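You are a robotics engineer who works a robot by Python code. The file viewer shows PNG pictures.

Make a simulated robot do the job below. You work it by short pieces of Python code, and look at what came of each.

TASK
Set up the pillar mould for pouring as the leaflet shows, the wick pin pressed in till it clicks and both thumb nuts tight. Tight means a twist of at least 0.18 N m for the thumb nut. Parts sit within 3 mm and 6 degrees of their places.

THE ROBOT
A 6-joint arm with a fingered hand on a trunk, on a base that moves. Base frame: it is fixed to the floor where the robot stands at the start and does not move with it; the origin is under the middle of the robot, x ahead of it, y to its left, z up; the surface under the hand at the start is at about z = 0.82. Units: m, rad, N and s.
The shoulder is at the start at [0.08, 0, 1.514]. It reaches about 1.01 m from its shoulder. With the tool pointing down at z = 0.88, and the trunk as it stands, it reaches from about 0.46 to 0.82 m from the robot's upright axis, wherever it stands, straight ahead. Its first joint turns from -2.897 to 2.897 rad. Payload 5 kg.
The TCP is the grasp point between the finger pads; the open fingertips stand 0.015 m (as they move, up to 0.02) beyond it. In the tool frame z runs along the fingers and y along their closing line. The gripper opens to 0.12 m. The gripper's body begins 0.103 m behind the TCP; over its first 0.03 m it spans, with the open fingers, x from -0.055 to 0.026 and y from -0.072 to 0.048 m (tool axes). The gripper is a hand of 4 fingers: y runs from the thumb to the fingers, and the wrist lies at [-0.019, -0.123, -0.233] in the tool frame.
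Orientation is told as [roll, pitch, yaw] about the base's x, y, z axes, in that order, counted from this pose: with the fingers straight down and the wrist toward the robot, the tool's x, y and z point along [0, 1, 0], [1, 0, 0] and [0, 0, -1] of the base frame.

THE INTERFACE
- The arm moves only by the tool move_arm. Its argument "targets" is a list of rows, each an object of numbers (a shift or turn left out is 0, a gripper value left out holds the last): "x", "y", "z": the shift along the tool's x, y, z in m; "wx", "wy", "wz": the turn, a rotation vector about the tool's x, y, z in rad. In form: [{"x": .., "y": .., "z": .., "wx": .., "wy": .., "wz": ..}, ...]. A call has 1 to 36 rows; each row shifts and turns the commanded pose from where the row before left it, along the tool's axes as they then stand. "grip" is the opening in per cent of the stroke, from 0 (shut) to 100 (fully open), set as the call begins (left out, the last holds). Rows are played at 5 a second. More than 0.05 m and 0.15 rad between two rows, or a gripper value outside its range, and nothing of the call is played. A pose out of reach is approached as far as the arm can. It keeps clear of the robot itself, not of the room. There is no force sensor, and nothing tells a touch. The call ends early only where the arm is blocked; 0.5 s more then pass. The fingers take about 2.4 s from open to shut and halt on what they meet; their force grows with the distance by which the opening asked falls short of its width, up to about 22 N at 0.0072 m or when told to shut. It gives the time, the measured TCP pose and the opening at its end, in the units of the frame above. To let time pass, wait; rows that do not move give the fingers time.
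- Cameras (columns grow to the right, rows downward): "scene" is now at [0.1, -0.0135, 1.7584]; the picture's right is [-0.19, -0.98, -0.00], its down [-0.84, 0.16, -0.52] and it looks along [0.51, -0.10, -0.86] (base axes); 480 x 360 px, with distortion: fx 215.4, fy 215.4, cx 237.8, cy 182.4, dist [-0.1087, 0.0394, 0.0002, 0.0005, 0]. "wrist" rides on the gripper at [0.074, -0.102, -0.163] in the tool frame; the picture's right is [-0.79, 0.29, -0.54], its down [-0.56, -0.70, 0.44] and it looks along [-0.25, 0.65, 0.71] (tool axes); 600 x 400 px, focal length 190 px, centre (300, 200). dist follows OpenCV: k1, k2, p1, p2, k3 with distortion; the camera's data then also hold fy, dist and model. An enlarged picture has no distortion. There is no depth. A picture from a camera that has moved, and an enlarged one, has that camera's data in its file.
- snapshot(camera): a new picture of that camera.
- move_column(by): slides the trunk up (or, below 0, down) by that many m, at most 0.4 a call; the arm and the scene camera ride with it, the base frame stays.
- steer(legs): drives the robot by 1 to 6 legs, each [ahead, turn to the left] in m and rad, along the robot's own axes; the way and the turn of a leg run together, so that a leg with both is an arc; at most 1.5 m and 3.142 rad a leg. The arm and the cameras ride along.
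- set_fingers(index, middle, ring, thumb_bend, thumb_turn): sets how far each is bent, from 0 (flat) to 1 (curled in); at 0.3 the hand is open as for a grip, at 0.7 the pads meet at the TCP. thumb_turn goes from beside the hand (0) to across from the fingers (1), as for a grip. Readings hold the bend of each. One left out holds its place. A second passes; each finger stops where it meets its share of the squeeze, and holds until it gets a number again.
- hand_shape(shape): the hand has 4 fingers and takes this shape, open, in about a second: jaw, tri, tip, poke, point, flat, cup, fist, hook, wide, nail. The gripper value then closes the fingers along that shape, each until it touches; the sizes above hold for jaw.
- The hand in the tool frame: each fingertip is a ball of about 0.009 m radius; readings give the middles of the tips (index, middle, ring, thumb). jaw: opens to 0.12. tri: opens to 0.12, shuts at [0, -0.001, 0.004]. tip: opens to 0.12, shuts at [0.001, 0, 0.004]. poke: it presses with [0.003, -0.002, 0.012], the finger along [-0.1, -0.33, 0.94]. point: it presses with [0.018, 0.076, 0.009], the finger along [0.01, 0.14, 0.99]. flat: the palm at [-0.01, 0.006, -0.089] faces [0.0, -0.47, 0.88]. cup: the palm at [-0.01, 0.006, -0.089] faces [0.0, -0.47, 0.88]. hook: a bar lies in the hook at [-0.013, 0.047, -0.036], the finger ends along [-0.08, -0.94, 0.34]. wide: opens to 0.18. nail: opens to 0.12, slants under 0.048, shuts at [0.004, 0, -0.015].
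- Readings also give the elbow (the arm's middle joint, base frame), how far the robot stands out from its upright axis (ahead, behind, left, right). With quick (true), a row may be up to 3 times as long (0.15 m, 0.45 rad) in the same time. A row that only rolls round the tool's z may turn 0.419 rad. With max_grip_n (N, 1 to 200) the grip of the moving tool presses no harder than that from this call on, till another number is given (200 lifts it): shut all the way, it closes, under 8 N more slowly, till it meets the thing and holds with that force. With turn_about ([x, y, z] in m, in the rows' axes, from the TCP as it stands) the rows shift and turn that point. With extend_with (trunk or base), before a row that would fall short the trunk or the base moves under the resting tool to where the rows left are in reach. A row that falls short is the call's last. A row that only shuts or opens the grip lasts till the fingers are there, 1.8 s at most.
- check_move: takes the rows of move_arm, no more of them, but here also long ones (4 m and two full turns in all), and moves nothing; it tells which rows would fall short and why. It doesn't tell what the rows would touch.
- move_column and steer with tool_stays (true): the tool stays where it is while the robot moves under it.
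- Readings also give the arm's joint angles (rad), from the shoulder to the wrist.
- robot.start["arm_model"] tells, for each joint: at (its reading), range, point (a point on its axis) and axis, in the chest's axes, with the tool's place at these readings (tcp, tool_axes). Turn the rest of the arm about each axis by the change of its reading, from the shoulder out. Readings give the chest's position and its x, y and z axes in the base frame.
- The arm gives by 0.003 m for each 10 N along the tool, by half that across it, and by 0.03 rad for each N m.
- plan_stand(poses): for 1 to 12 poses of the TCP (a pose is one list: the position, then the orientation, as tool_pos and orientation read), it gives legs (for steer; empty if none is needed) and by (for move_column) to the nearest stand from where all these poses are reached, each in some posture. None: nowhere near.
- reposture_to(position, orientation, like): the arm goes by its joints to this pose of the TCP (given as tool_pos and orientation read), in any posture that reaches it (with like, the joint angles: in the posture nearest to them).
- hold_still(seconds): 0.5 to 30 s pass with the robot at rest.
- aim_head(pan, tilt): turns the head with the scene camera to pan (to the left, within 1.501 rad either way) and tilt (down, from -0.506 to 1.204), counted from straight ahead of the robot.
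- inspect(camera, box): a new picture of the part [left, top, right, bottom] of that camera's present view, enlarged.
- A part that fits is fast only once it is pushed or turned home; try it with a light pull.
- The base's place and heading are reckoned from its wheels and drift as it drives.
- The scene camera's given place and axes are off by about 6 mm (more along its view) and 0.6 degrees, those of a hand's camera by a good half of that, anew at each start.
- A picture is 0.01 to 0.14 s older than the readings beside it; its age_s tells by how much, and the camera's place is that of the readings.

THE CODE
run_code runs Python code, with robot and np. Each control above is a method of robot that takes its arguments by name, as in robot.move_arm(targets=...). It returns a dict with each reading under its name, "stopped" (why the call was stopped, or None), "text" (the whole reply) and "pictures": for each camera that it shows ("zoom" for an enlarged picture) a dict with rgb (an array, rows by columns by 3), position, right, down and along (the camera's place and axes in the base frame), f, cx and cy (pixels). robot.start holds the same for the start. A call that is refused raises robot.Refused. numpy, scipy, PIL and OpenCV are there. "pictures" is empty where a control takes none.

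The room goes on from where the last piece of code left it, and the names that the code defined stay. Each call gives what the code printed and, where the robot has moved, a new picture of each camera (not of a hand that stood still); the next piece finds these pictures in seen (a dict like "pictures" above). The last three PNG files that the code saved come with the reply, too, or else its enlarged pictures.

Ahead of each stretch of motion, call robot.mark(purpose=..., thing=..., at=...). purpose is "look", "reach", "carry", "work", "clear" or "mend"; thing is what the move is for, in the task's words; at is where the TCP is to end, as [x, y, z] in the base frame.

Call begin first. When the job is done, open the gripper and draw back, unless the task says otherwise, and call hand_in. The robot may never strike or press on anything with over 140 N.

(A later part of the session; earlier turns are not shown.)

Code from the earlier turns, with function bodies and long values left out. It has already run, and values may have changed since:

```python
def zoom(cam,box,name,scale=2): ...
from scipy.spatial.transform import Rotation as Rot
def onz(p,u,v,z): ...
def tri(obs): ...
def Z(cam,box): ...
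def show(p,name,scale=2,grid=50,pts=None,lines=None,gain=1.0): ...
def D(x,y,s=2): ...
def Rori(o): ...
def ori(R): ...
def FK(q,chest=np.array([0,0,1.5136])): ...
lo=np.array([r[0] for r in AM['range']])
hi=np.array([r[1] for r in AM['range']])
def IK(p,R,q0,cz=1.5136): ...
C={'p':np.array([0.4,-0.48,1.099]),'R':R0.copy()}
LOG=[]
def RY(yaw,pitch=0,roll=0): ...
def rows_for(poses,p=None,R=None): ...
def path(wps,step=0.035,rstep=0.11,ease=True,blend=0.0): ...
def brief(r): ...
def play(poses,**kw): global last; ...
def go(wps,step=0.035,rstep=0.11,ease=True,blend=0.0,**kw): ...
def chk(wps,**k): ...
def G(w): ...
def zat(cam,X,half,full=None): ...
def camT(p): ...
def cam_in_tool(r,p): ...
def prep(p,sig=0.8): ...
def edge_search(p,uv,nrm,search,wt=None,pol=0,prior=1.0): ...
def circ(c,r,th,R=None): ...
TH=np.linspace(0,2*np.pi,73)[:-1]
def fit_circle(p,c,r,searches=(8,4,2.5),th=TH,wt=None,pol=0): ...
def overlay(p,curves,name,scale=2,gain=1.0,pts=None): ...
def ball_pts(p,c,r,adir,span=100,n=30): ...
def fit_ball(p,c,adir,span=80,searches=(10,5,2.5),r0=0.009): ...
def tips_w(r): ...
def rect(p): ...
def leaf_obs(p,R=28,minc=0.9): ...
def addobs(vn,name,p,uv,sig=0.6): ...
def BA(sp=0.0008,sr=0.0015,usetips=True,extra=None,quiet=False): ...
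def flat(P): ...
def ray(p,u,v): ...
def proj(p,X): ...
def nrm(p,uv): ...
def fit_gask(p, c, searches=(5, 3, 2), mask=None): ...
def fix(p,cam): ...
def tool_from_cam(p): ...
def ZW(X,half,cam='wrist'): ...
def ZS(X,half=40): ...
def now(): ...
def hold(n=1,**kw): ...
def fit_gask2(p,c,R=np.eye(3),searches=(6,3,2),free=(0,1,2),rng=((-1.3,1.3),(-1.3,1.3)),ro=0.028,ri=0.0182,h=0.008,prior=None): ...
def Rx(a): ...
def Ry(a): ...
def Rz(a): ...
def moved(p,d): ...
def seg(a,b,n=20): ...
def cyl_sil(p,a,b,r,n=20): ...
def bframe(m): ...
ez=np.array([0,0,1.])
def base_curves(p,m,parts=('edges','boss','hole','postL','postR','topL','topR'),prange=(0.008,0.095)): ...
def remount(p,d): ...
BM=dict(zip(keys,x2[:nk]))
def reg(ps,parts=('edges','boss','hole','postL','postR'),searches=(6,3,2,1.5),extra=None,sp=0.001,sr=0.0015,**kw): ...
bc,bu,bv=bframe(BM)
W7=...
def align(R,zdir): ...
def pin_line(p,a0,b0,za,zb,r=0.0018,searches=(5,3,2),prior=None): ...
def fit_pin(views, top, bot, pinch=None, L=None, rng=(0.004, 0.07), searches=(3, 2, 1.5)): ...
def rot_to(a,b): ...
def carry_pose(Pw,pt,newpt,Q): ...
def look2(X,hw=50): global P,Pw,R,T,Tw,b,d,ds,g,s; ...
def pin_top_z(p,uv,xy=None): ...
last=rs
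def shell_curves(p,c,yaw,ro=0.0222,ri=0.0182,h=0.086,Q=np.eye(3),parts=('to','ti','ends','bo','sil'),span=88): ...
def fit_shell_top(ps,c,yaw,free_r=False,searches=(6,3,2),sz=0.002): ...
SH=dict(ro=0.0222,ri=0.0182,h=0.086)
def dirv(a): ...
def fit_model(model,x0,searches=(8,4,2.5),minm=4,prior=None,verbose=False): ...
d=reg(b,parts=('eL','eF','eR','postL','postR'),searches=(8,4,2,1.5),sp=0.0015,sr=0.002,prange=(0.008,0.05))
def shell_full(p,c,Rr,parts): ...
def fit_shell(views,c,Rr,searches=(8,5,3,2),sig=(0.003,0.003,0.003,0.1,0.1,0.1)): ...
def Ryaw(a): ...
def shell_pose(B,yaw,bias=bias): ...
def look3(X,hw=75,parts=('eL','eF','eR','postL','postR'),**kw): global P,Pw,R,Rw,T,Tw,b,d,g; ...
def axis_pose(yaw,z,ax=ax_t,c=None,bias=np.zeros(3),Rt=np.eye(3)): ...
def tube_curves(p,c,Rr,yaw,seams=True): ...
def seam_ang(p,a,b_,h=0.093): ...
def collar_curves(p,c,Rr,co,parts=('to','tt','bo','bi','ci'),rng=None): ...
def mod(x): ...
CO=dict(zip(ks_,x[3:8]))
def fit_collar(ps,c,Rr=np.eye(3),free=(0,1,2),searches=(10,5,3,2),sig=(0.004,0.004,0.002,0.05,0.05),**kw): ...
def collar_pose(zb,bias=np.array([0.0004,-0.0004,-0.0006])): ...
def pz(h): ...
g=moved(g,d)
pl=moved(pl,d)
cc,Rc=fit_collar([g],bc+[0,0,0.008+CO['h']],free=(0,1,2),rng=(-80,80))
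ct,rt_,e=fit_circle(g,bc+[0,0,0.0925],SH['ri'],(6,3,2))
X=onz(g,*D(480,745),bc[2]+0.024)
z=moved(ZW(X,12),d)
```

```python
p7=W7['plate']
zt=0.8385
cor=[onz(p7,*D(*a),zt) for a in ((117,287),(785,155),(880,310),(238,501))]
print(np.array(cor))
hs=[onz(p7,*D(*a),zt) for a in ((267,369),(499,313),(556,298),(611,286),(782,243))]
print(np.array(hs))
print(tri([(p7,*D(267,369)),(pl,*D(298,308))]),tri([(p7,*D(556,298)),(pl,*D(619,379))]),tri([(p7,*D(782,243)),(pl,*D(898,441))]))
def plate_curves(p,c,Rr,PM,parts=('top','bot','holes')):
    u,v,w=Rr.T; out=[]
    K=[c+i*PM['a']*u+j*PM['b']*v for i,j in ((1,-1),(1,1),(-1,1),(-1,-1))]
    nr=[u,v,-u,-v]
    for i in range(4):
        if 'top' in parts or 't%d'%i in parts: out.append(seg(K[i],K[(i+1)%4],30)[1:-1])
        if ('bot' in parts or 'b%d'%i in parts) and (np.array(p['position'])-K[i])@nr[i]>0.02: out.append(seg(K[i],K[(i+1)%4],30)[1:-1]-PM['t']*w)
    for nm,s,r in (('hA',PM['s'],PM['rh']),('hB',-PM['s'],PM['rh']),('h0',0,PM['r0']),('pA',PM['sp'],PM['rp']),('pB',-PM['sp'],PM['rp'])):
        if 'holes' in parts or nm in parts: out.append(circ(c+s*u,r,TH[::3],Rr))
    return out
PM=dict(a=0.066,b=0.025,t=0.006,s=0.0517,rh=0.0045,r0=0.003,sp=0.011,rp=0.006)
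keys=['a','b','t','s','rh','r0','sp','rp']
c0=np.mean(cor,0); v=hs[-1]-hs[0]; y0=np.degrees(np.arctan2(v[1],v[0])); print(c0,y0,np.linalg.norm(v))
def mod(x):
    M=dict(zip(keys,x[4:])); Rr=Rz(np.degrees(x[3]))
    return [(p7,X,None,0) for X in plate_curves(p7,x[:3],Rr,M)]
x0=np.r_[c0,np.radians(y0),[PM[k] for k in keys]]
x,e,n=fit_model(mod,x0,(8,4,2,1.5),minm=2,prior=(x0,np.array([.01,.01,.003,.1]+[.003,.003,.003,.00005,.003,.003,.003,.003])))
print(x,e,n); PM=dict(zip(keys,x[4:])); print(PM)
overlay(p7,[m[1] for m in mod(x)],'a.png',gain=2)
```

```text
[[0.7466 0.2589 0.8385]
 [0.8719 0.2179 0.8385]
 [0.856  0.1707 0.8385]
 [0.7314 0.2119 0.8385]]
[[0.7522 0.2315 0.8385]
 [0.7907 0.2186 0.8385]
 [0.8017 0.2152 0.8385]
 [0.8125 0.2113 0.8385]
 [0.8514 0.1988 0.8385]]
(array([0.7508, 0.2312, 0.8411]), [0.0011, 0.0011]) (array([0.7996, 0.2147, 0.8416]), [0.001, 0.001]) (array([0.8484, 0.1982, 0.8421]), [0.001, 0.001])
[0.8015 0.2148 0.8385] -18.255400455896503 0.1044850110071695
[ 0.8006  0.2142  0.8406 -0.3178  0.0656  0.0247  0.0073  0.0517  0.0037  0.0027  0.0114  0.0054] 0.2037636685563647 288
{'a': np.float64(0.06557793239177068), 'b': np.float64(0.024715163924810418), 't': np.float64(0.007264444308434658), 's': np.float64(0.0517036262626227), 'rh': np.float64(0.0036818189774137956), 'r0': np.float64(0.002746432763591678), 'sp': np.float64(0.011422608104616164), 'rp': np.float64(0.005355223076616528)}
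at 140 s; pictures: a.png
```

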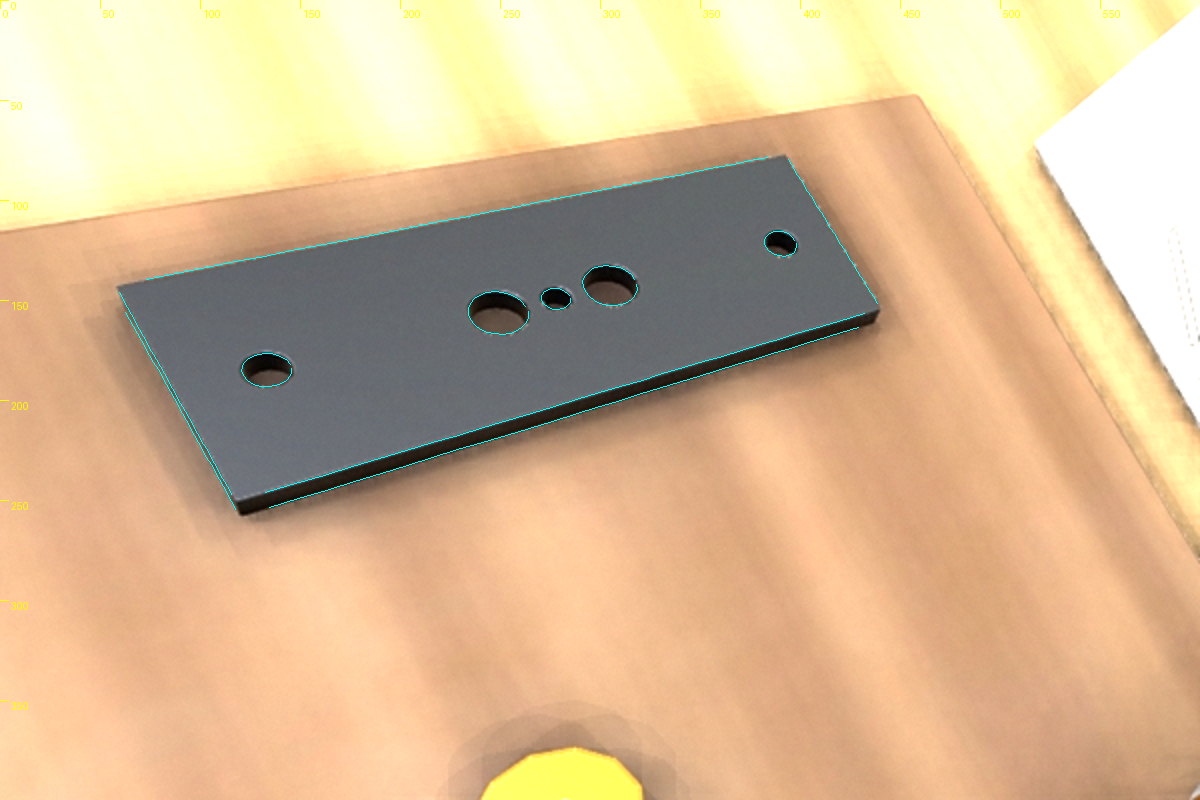

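```python
pc=x[:3].copy(); pyaw=np.degrees(x[3])
print(lo,hi)
q=np.array(last['joint angles'])
gp=np.r_[pc[:2],0.8455]
for cz in (1.514,1.45,1.4,1.35,1.3,1.25,1.2,1.15,1.1):
    out=[]
    for lean in (0,3,6,10):
        Rg=RY(pyaw+90)@Ry(lean)
        qq,e=IK(gp,Rg,np.array([0,0.8,0,0.8,1,-1,-1]),cz)
        out.append((lean,round(e*1000,1)))
        if lean==0: q0_=qq
    print(cz,out,q0_.round(2))
print((RY(pyaw+90)@Ry(10))[:,2])
r=robot.plan_stand(poses=[list(gp)+[0,0,np.radians(pyaw+90)],[gp[0],gp[1],0.92,0,0,np.radians(pyaw+90)]]); print(r['text'])
r=robot.plan_stand(poses=[list(gp)+[0,0,np.radians(pyaw+90)],[bc[0],bc[1],0.99,0,0,np.radians(-17.7)],[bc[0],bc[1],0.95,0,0,np.radians(-17.7)]]); print(r['text'])
chk([(np.r_[gp[:2],1.0],RY(pyaw+90)),(gp,RY(pyaw+90))])
```

```text
[-2.8623 -1.1519  0.      0.0349 -2.8623 -2.0071 -3.002 ] [2.8623 2.1642 0.     2.5656 2.8623 2.0071 3.002 ]
1.514 [(0, np.float64(65.4)), (3, np.float64(72.9)), (6, np.float64(80.5)), (10, np.float64(90.9))] [-0.15  0.9   0.    0.21  0.74 -0.82 -1.53]
1.45 [(0, np.float64(38.3)), (3, np.float64(46.2)), (6, np.float64(54.2)), (10, np.float64(65.1))] [-0.14  0.98  0.    0.21  0.7  -0.92 -1.46]
1.4 [(0, np.float64(20.2)), (3, np.float64(28.3)), (6, np.float64(36.6)), (10, np.float64(47.6))] [-0.13  1.04  0.    0.21  0.68 -1.01 -1.41]
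1.35 [(0, np.float64(4.7)), (3, np.float64(13.0)), (6, np.float64(21.4)), (10, np.float64(32.6))] [-0.13  1.11  0.    0.21  0.65 -1.09 -1.37]
1.3 [(0, np.float64(0.0)), (3, np.float64(0.3)), (6, np.float64(8.8)), (10, np.float64(20.1))] [-0.13  1.02  0.    0.54  0.6  -1.3  -1.21]
1.25 [(0, np.float64(0.0)), (3, np.float64(0.0)), (6, np.float64(0.0)), (10, np.float64(9.9))] [-0.13  1.01  0.    0.72  0.58 -1.43 -1.12]
1.2 [(0, np.float64(0.0)), (3, np.float64(0.0)), (6, np.float64(0.0)), (10, np.float64(2.3))] [-0.13  1.03  0.    0.82  0.57 -1.54 -1.05]
1.15 [(0, np.float64(0.0)), (3, np.float64(0.0)), (6, np.float64(0.0)), (10, np.float64(0.0))] [-0.13  1.07  0.    0.87  0.57 -1.62 -1.  ]
1.1 [(0, np.float64(0.0)), (3, np.float64(0.0)), (6, np.float64(0.0)), (10, np.float64(0.0))] [-0.13  1.13  0.    0.9   0.58 -1.69 -0.95]
[-0.165   0.0543 -0.9848]
legs: [[0.0, 0.464], [0.1677, 0.0], [0.0, -0.464]]
by: -0.2
legs: [[0.0, 0.588], [0.2704, 0.0], [0.0, -0.588]]
by: -0.1
would fall short: row 1, 2 (row 1: the arm is stretched; short by 0.012 m and 0.017 rad; the last pose is in reach with the trunk moved by -0.2 m; with extend_with the robot looks for a place from which the rows are in reach)
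fingertips at the last pose, as now bent (base frame): [[0.806, 0.257, 0.84], [0.827, 0.25, 0.84], [0.848, 0.244, 0.844], [0.787, 0.173, 0.842]]
at 140 s; pictures: scene, wrist
```

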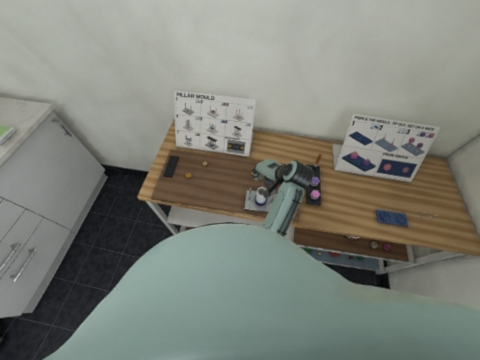

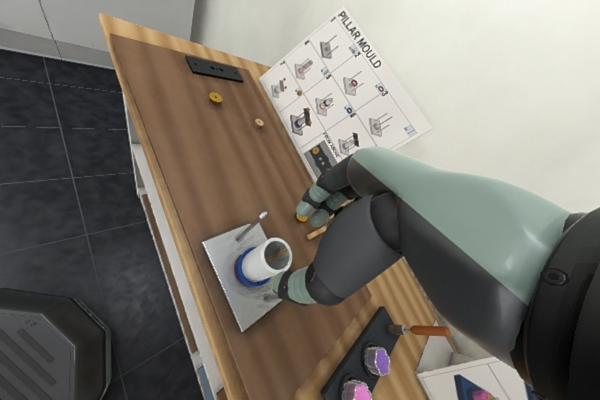

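```python
for i,(p_,R_,r_) in enumerate(LOG[:16]):
    print(i,r_['t'],p_.round(4),r_['tool_pos'],np.degrees(r_['orientation']).round(1),r_['width'],r_['shape'],r_['fingertips'])
qq=np.array(last['joint angles'])
for s in np.linspace(0,1,6):
    p_=C['p']+(np.r_[pc[:2],1.13]-C['p'])*s; qq,e=IK(p_,RY(17+55*s),qq); print(p_,qq.round(2),round(e,4))
```

```text
0 1.9 [ 0.48  -0.335  1.   ] [0.4795, -0.3336, 0.9987] [-0.1  0.3 16.7] 0.0837 jaw [[0.0081, 0.0507, 0.0051], [-0.0131, 0.0512, 0.0047], [-0.036, 0.0522, 0.0002], [0.0007, -0.0519, 0.0036]]
1 4.2 [ 0.486 -0.328  0.915] [0.4849, -0.3271, 0.9144] [ 0.1  0.3 16.8] 0.0701 tri [[0.0109, 0.0438, 0.0048], [-0.0114, 0.0441, 0.0038], [-0.0335, -0.0081, -0.067], [-0.0006, -0.044, 0.0048]]
2 5.7 [ 0.4893 -0.3262  0.8475] [0.4892, -0.3263, 0.8481] [ 0.1  0.3 16.8] 0.074 tri [[0.0107, 0.0462, 0.0058], [-0.0113, 0.0461, 0.004], [-0.0335, -0.0087, -0.0647], [0.0007, -0.0471, 0.0021]]
3 7.6 [ 0.4893 -0.3262  0.8475] [0.4893, -0.3262, 0.8483] [ 0.   0.1 16.7] 0.0456 tri [[0.0121, 0.0302, 0.0045], [-0.0104, 0.0314, 0.0049], [-0.0327, -0.0081, -0.0712], [0.0001, -0.0345, 0.002]]
4 8.7 [ 0.4893 -0.3262  0.8675] [0.4891, -0.3266, 0.868] [ 0.   0.2 16.7] 0.0293 tri [[0.0113, 0.0223, 0.0051], [-0.0111, 0.0228, 0.0048], [-0.0331, -0.0084, -0.0647], [0.0001, -0.0249, 0.004]]
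5 11.0 [ 0.4893 -0.3262  0.8675] [0.4891, -0.3267, 0.8679] [ 0.   0.2 16.7] 0.0673 tri [[0.0122, 0.0447, 0.0048], [-0.0112, 0.0443, 0.0048], [-0.0331, -0.0084, -0.0647], [-0.0003, -0.044, 0.0044]]
6 12.3 [ 0.4862 -0.3276  0.843 ] [0.4857, -0.3271, 0.847] [-0.1 -0.1 16.8] 0.0674 tri [[0.0122, 0.0447, 0.0048], [-0.0106, 0.0442, 0.0045], [-0.0331, -0.0084, -0.0647], [-0.0003, -0.044, 0.0044]]
7 14.4 [ 0.4862 -0.3276  0.845 ] [0.485, -0.3282, 0.8471] [-0.1 -0.5 16.9] 0.0458 tri [[0.0115, 0.0282, 0.0051], [-0.0116, 0.0285, 0.0037], [-0.0335, -0.0081, -0.0729], [0.0006, -0.0389, 0.0036]]
8 15.6 [ 0.4862 -0.3276  0.865 ] [0.4863, -0.3272, 0.8655] [-0.1 -0.9 16.8] 0.0453 tri [[0.0106, 0.0285, 0.005], [-0.0114, 0.0276, 0.0055], [-0.0331, -0.0075, -0.0735], [0.0001, -0.0385, 0.0041]]
9 20.9 [ 0.5175 -0.196   0.935 ] [0.5188, -0.1954, 0.9359] [-0.3  0.8 17.1] 0.045 tri [[0.0106, 0.0285, 0.005], [-0.0114, 0.0276, 0.0055], [-0.0331, -0.0075, -0.0735], [0.0001, -0.0385, 0.0041]]
10 22.3 [ 0.5165 -0.196   0.886 ] [0.5152, -0.1969, 0.8857] [-0.4  1.4 17.1] 0.045 tri [[0.0106, 0.0285, 0.005], [-0.0114, 0.0276, 0.0055], [-0.0331, -0.0075, -0.0735], [0.0001, -0.0385, 0.0041]]
11 23.9 [ 0.5178 -0.1955  0.8655] [0.5172, -0.1943, 0.8667] [-0.4  1.3 17.1] 0.0463 tri [[0.0113, 0.0278, 0.005], [-0.0115, 0.028, 0.0038], [-0.0336, -0.0065, -0.0747], [-0.0001, -0.0378, 0.003]]
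12 24.3 [ 0.5173 -0.1955  0.8638] [0.5182, -0.195, 0.8646] [-0.4  1.3 17.1] 0.0466 tri [[0.0109, 0.0295, 0.0051], [-0.0115, 0.028, 0.0038], [-0.0336, -0.0065, -0.0747], [-0.0001, -0.0378, 0.003]]
13 25.9 [ 0.5173 -0.1955  0.8638] [0.517, -0.1958, 0.8645] [-0.4  1.4 17.1] 0.0659 tri [[0.0113, 0.0416, 0.0049], [-0.011, 0.0419, 0.0038], [-0.0322, -0.0082, -0.0662], [-0.0002, -0.0429, 0.003]]
14 27.6 [ 0.5173 -0.1955  0.995 ] [0.5188, -0.1965, 0.9939] [-0.1  0.3 17. ] 0.066 tri [[0.0113, 0.0416, 0.0049], [-0.011, 0.0419, 0.0038], [-0.0322, -0.0082, -0.0662], [-0.0002, -0.0429, 0.003]]
15 31.4 [0.779 0.038 0.978] [0.7818, 0.0387, 0.9778] [-0.1  0.2 10.3] 0.0294 tip [[0.0014, 0.0238, 0.0052], [-0.0104, -0.0039, -0.0545], [-0.0322, -0.0082, -0.0662], [0.0006, -0.0248, 0.0038]]
[ 0.5139 -0.1939  1.    ] [ 0.66  0.12  0.    1.92  0.51 -1.62 -0.82] 0.0
[ 0.5713 -0.1123  1.026 ] [ 0.45  0.2   0.    1.89  0.51 -1.66 -0.78] 0.0
[ 0.6286 -0.0306  1.052 ] [ 0.26  0.34  0.    1.78  0.51 -1.68 -0.77] 0.0
[0.686 0.051 1.078] [ 0.1   0.5   0.    1.59  0.52 -1.67 -0.81] 0.0
[0.7433 0.1326 1.104 ] [-0.02  0.71  0.    1.29  0.55 -1.62 -0.9 ] 0.0
[0.8006 0.2142 1.13  ] [-0.13  1.02  0.    0.76  0.58 -1.48 -1.09] 0.0
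at 140 s; pictures: none, as the robot has not moved
```

```python
robot.mark(purpose='reach',thing='top plate',at=[pc[0],pc[1],0.846])
r=robot.hand_shape(shape='tri'); last=r
Rg=RY(pyaw+90)
go([(np.r_[pc[:2],1.125],Rg)],step=0.04,grip=G(0.068),max_grip_n=7)
c_before=np.array(last['chest position'])
r=robot.move_column(by=-0.225); last=r; C['p']=C['p']+[0,0,-0.225]; brief(r)
P,R=now()
g=ZW(pc,90); show(g,'a.png',2,gain=1.5)
```

```text
t 144.1 stopped None 
 pos [0.8006 0.2149 1.1256] cmd [0.8006 0.2142 1.125 ] ori [ 0.11  0.06 71.73] cmd [ 0.    0.   71.79] 
 w 0.0685 bend [0.47, 0.47, 0.95, 0.47, 1.0] q [-0.131, 1.012, 0.0, 0.754, 0.576, -1.47, -1.091] chest [-0.0003, -0.0001, 1.5142] 
 tips [[0.0104, 0.043, 0.0051], [-0.0115, 0.0432, 0.0048], [-0.0332, -0.0084, -0.0651], [-0.0004, -0.0445, 0.0042]]
t 147.5 stopped None 
 pos [0.8009 0.2144 0.9007] cmd [0.8006 0.2142 0.9   ] ori [ 0.    0.   71.51] cmd [ 0.    0.   71.79] 
 w 0.0685 bend [0.47, 0.47, 0.95, 0.47, 1.0] q [-0.131, 1.011, 0.0, 0.749, 0.576, -1.463, -1.094] chest [0.0005, 0.0006, 1.2901] 
 tips [[0.0104, 0.043, 0.0051], [-0.0115, 0.0432, 0.0048], [-0.0332, -0.0084, -0.0651], [-0.0004, -0.0445, 0.0042]]
 true~ [0.8003 0.213  0.9007] [ 0.11 -0.1  71.54]  err [-0.326  -1.2246  0.7394]
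at 148 s; pictures: scene, wrist, a.png
```

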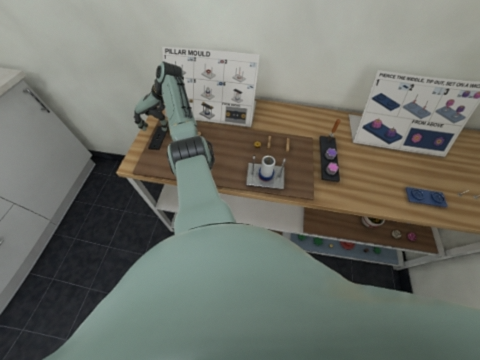

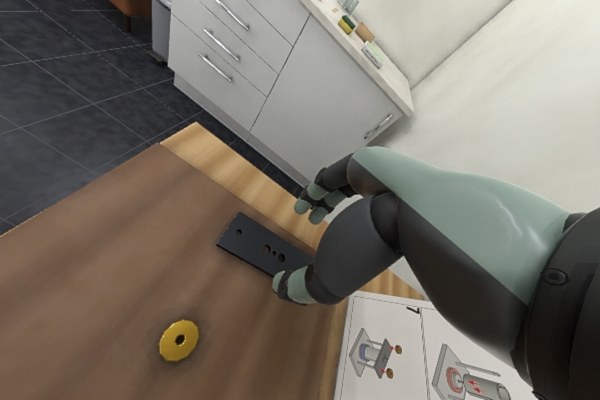

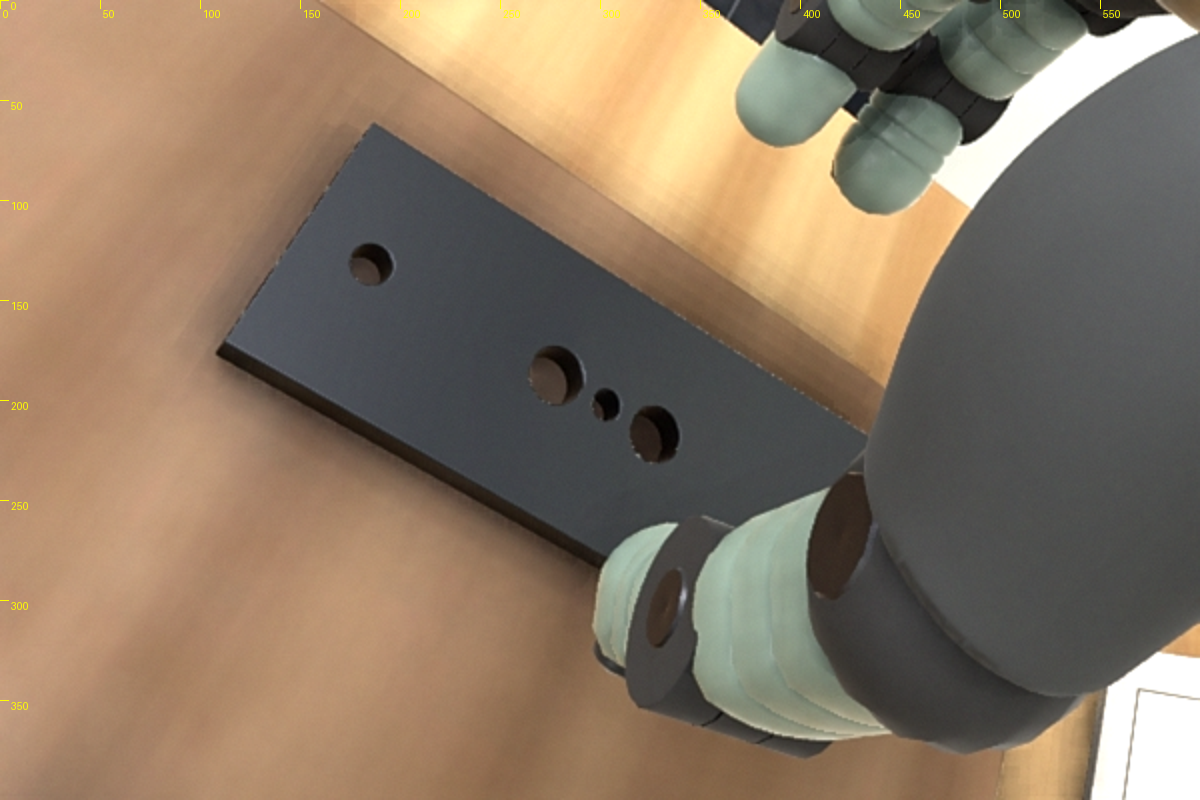

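```python
def vis(p,curves,mask):
    out=[]
    for X in curves:
        uv=proj(p,X); k=np.array([not mask(u,v) for u,v in uv])
        if k.sum()>3: out.append(X[k])
    return out
def fit_plate(p,c,Rr,free=(0,1,2,5),searches=(8,4,2,1.5),sig=(0.004,0.004,0.004,0.03,0.03,0.03),curves=None):
    def pose(y):
        x=np.zeros(6); x[list(free)]=y; return c+x[:3],Rot.from_rotvec(x[3:]).as_matrix()@Rr
    ps=p if isinstance(p,list) else [p]
    mod=lambda y:[(q,X,None,0) for k,q in enumerate(ps) for X in (curves[k] if isinstance(curves,list) else curves)(q,*pose(y))]
    y,e,n=fit_model(mod,np.zeros(len(free)),searches,minm=2,prior=(np.zeros(len(free)),np.array(sig)[list(free)]))
    c2,R2=pose(y); print(' plate',c2,'yaw',np.degrees(np.arctan2(R2[1,0],R2[0,0])).round(2),'n',R2[:,2],round(e,2),n,(fit_model.sd*1000).round(2)); return c2,R2
def pcur(p,c,Rr,ext=(0.0,-0.03),bot=True,cen=True):
    # Rr x axis = tool +x end (near end), y axis = toward the thumb
    u,v,w=Rr.T; a,b_=PM['a'],PM['b']
    out=[seg(c+a*u-b_*v,c+a*u+b_*v,20)[1:-1], seg(c+a*u+b_*v,c+ext[0]*u+b_*v,25)[1:], seg(c+a*u-b_*v,c+ext[1]*u-b_*v,25)[1:], circ(c+PM['s']*u,PM['rh'],TH[::3],Rr)]
    if bot: out.append(seg(c+a*u+b_*v,c+ext[0]*u+b_*v,25)[1:]-PM['t']*w)
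    if cen: out+=[circ(c,PM['r0'],TH[::3],Rr),circ(c+PM['sp']*u,PM['rp'],TH[::3],Rr),circ(c-PM['sp']*u,PM['rp'],TH[::3],Rr)]
    return out
c1,R1=fit_plate(g,pc,Rz(pyaw+180),curves=lambda p,c,Rr:pcur(p,c,Rr,(0.005,-0.05)))
overlay(g,pcur(g,c1,R1,(0.005,-0.05)),'a.png',gain=1.5)
print('in tool',(c1-P)@R)
W8=dict(plate=g,nut2=ZW(np.array([0.721,0.127,0.845]),34)); show(W8['nut2'],'b.png',2)
show(Z('wrist',[325,290,475,390]),'c.png',2)
```

```text
plate [0.7998 0.2148 0.8414] yaw 161.7 n [0. 0. 1.] 0.29 186 [0.08 0.07 0.19 0.96]
in tool [0.001  0.0015 0.0593]
at 148 s; pictures: a.png, b.png, c.png
```

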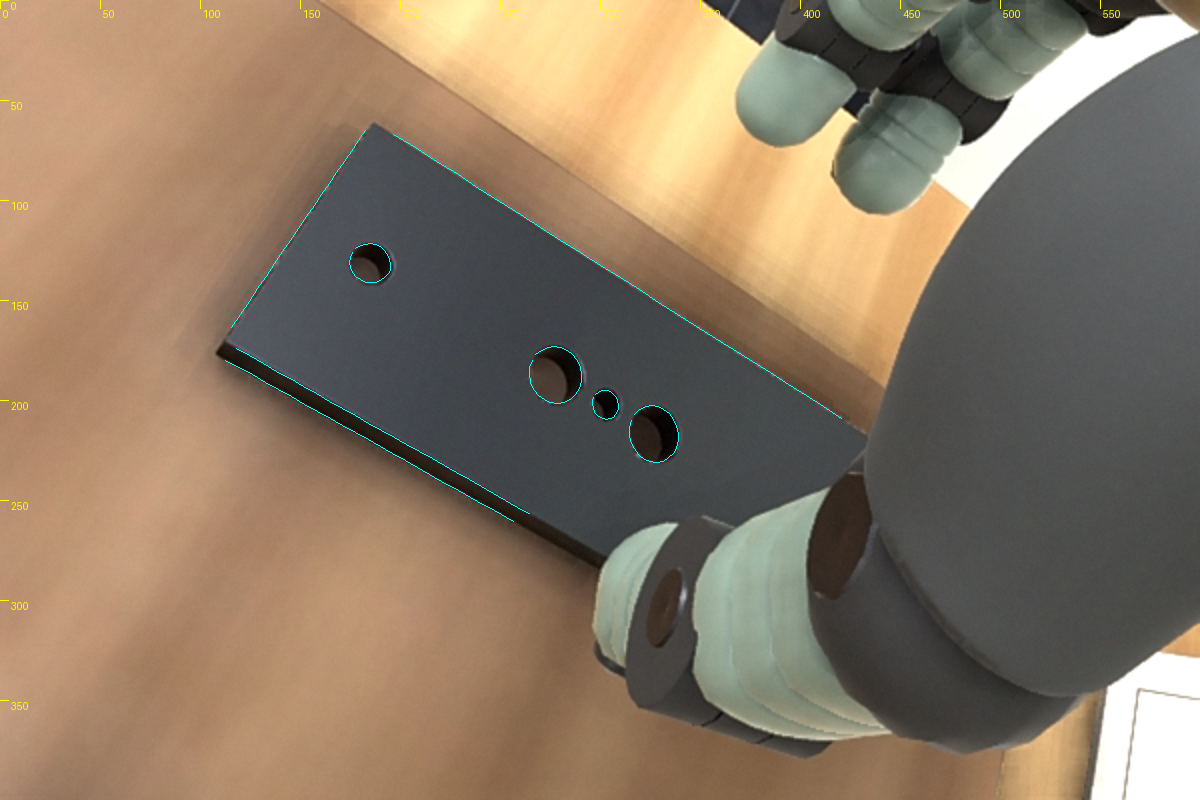

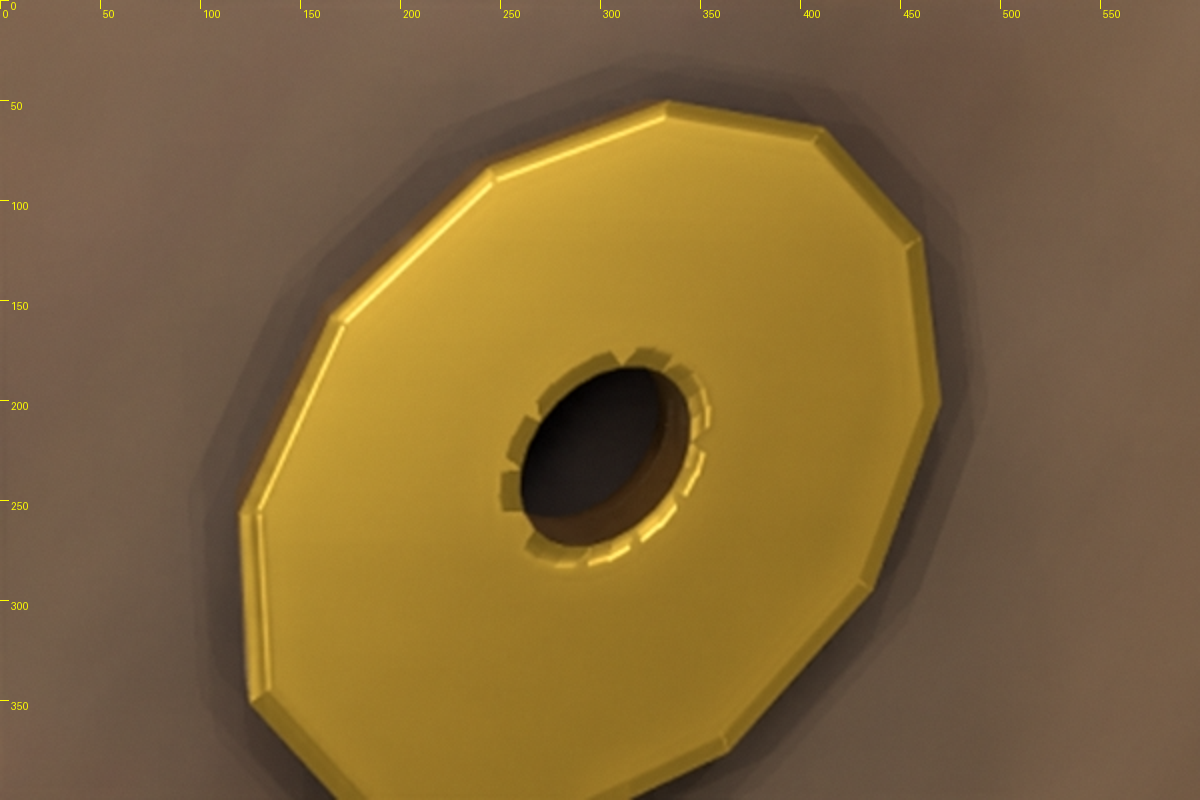

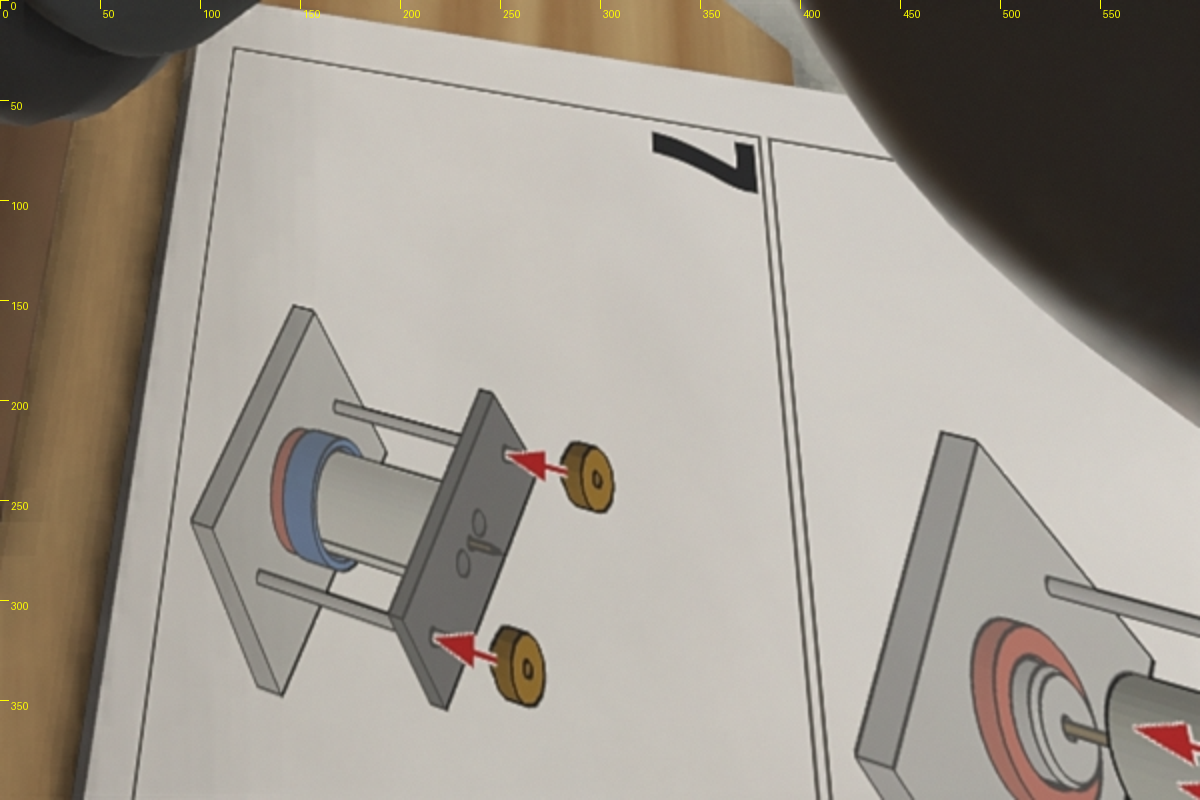

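```python
for a in ((400,57),(600,192),(850,365)):
    X=onz(g,*D(*a),c1[2]-0.008); print((X-c1)@R1*1000)
n2c=onz(W8['nut2'],*D(607,457),0.848); print(n2c, W8['nut2']['position'])
```

```text
[ 67.7537 -45.1128  -8.    ]
[ 17.4105 -44.1943  -8.    ]
[-52.8548 -41.9725  -8.    ]
[0.7211 0.1272 0.848 ] [0.6975 0.1414 1.0613]
at 148 s; pictures: none, as the robot has not moved
```

```python
tg=C['p']+np.r_[(c1-P)[:2],0]; tg[2]=0.8455
Rg=RY(71.9,-0.8)
go([(tg+[0,0,0.012],Rg),(tg,Rg)],step=0.018,grip=G(0.059))
P,R=now()
g=ZW(c1,90)
c2,R2=fit_plate(g,c1,R1,curves=lambda p,c,Rr:pcur(p,c,Rr,(0.02,0.025)))
print('in tool',(c2-P)@R)
overlay(g,pcur(g,c2,R2,(0.02,0.025)),'a.png',gain=1.5)
```

```text
t 148.8 stopped None 
 pos [0.7986 0.2178 0.8466] cmd [0.8001 0.2161 0.8455] ori [ 0.52 -0.92 71.45] cmd [ 0.  -0.8 71.9] 
 w 0.0583 bend [0.5, 0.5, 0.95, 0.51, 1.0] q [-0.129, 1.007, 0.0, 0.595, 0.609, -1.332, -1.185] chest [0.0005, 0.0004, 1.2901] 
 tips [[0.0113, 0.038, 0.0052], [-0.0108, 0.0382, 0.0052], [-0.0332, -0.0084, -0.0651], [-0.0003, -0.0392, 0.004]]
 true~ [0.7992 0.216  0.8468] [ 0.42 -1.   71.65]  err [-0.8867 -0.0088  1.2662]
 plate [0.7997 0.2154 0.84  ] yaw 161.85 n [0. 0. 1.] 0.28 186 [0.07 0.07 0.13 0.91]
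in tool [-0.0007 -0.0006  0.0068]
at 149 s; pictures: scene, wrist, a.png
```

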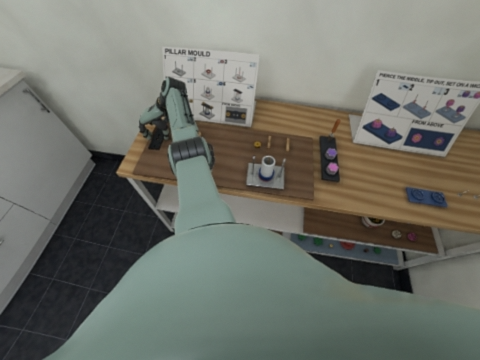

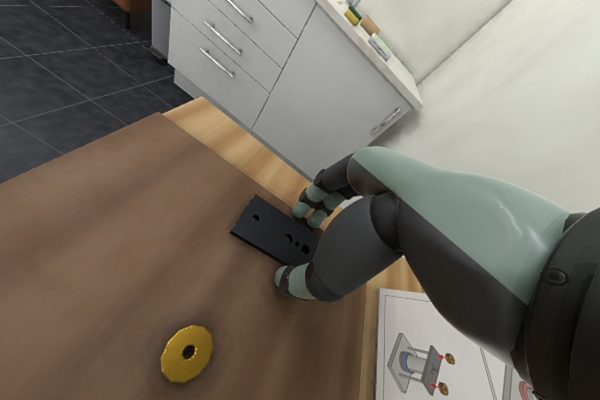

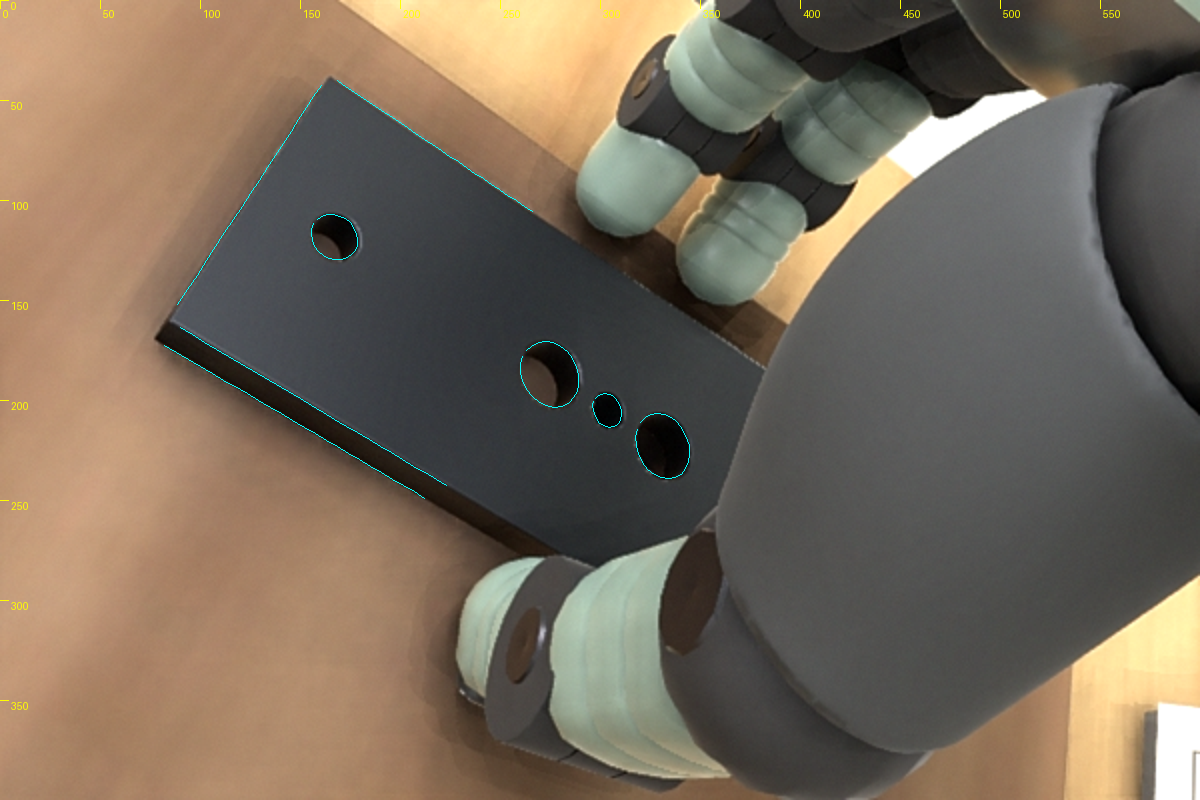

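```python
hold(1,grip=G(0.036),max_grip_n=7)
hold(2)
P,R=now(); g=ZW(c1,90)
c3,R3=fit_plate(g,c2,R2,free=(0,1,2,3,4,5),curves=lambda p,c,Rr:pcur(p,c,Rr,(0.02,0.025)))
print('in tool',(c3-P)@R)
overlay(g,pcur(g,c3,R3,(0.02,0.025)),'a.png',gain=1.5)
```

```text
t 150.1 stopped None 
 pos [0.7985 0.2174 0.8466] cmd [0.8001 0.2161 0.8455] ori [ 0.34 -0.74 71.68] cmd [ 0.  -0.8 71.9] 
 w 0.045 bend [0.56, 0.56, 0.98, 0.55, 1.0] q [-0.129, 1.007, 0.0, 0.597, 0.606, -1.332, -1.185] chest [0.0004, 0.0004, 1.2901] 
 tips [[0.0105, 0.0296, 0.0051], [-0.0105, 0.0303, 0.0043], [-0.0328, -0.0079, -0.0705], [0.0003, -0.0334, 0.0051]]
t 150.6 stopped None 
 pos [0.7985 0.2173 0.8466] cmd [0.8001 0.2161 0.8455] ori [ 0.34 -0.74 71.68] cmd [ 0.  -0.8 71.9] 
 w 0.045 bend [0.56, 0.56, 1.0, 0.55, 1.0] q [-0.129, 1.005, 0.0, 0.597, 0.607, -1.332, -1.185] chest [0.0003, 0.0004, 1.2901] 
 tips [[0.0105, 0.0296, 0.0051], [-0.0105, 0.0303, 0.0043], [-0.0332, -0.0071, -0.0743], [-0.0002, -0.0337, 0.0031]]
 true~ [0.7991 0.2156 0.8467] [ 0.37 -0.91 71.65]  err [-0.9973 -0.5063  1.1915]
 plate [0.7986 0.2132 0.8408] yaw 161.89 n [0.0021 0.0125 0.9999] 0.18 186 [0.07 0.07 0.14 2.25 4.49 2.14]
in tool [-0.0003 -0.0025  0.0059]
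at 151 s; pictures: scene, wrist, a.png
```

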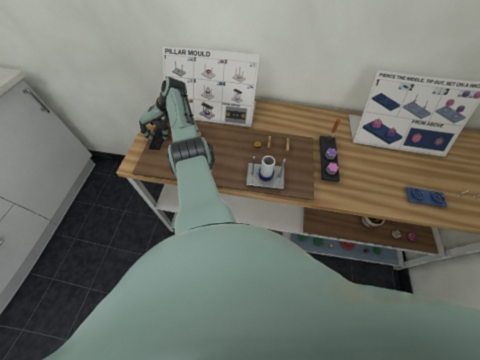

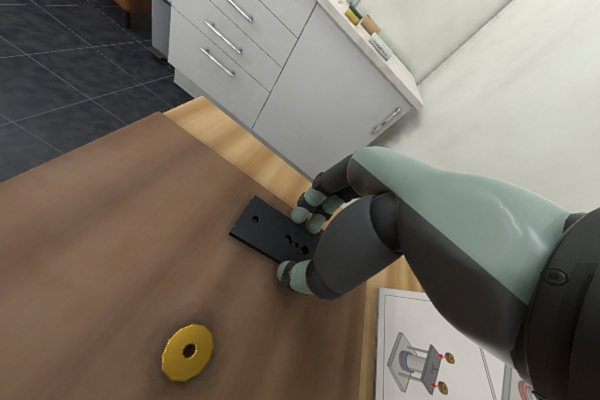

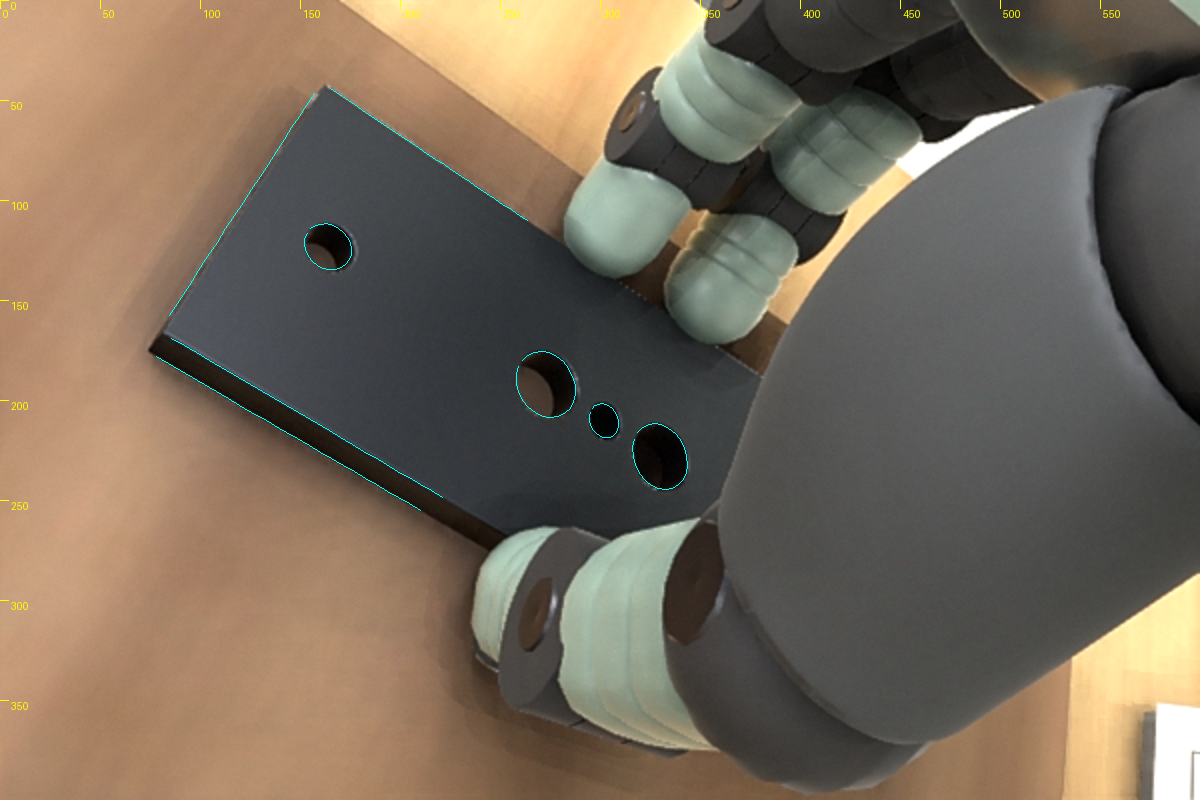

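```python
robot.mark(purpose='carry',thing='top plate',at=[bc[0],bc[1],0.955])
lp=(c3-P)@R; lR=R.T@R3
go([(C['p']+[0,0,0.025],C['R'])],step=0.008)
P,R=now(); g=ZW(P+R@lp,90)
c4,R4=fit_plate(g,P+R@lp,R@lR,free=(0,1,2,3,4,5),curves=lambda p,c,Rr:pcur(p,c,Rr,(0.02,0.025)))
print('in tool',(c4-P)@R)
overlay(g,pcur(g,c4,R4,(0.02,0.025)),'a.png',gain=1.5)
```

```text
t 152.2 stopped None 
 pos [0.8005 0.2174 0.8721] cmd [0.8001 0.2161 0.8705] ori [ 0.34 -0.8  71.68] cmd [ 0.  -0.8 71.9] 
 w 0.0358 bend [0.59, 0.58, 0.95, 0.59, 1.0] q [-0.127, 1.002, 0.0, 0.675, 0.6, -1.393, -1.143] chest [0.0009, 0.0005, 1.2901] 
 tips [[0.0122, 0.0268, 0.0034], [-0.0112, 0.0276, 0.0035], [-0.0331, -0.0086, -0.0644], [-0.001, -0.0275, 0.0039]]
 true~ [0.8008 0.2146 0.8713] [ 0.41 -0.97 71.61]  err [ 0.6887 -1.4703  0.8223]
 plate [0.7978 0.211  0.865 ] yaw 161.62 n [0.0402 0.016  0.999 ] 0.08 42 [ 0.16  0.24  0.52 11.74  8.74  4.79]
in tool [ 0.0016 -0.0045  0.0063]
at 152 s; pictures: scene, wrist, a.png
```

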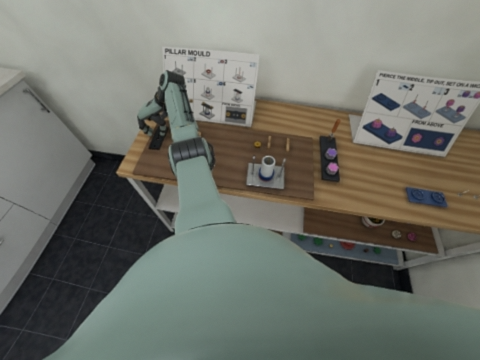

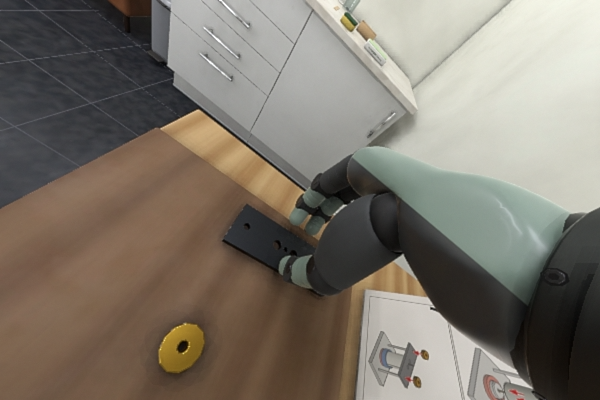

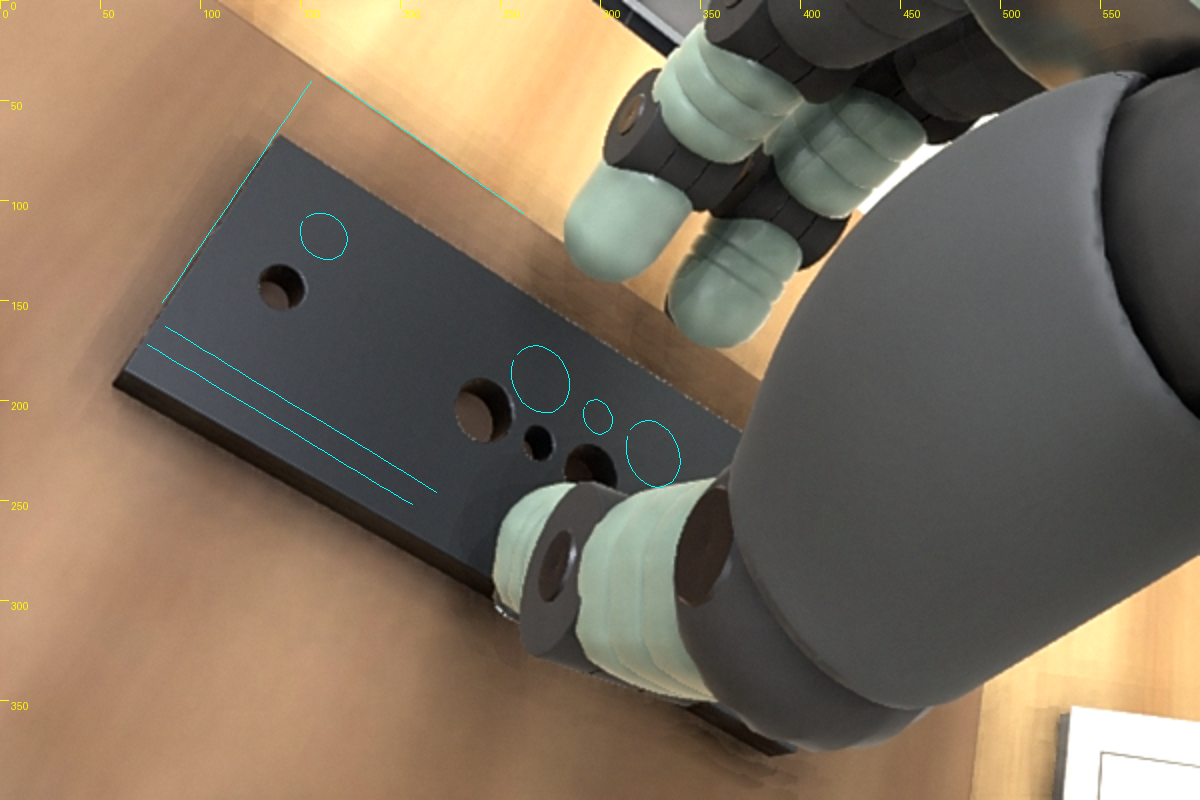

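```python
g=ZW(c3,90)
c4,R4=fit_plate(g,c3,R3,free=(0,1,2,5),searches=(14,8,4,2,1.5),curves=lambda p,c,Rr:pcur(p,c,Rr,(0.02,-0.02),cen=False)+[circ(c,PM['r0'],TH[::3],Rr),circ(c+PM['sp']*Rr[:,0],PM['rp'],TH[::3],Rr)])
print('in tool',(c4-P)@R)
T=P+np.array(last['fingertips'])@R.T
a=ZW(T[0]+0.012*ez,32); show(a,'a.png',2,pts=proj(a,T))
a=ZW(T[3]+0.012*ez,36); show(a,'b.png',2,pts=proj(a,T))
a=ZS(P+0.04*ez,30); show(a,'c.png',2,pts=proj(a,T),gain=1.3)
```

```text
plate [0.8    0.2136 0.8417] yaw 161.94 n [0.0021 0.0125 0.9999] 0.24 162 [0.06 0.08 0.15 1.05]
in tool [ 0.0003 -0.0017  0.0296]
at 152 s; pictures: a.png, b.png, c.png
```

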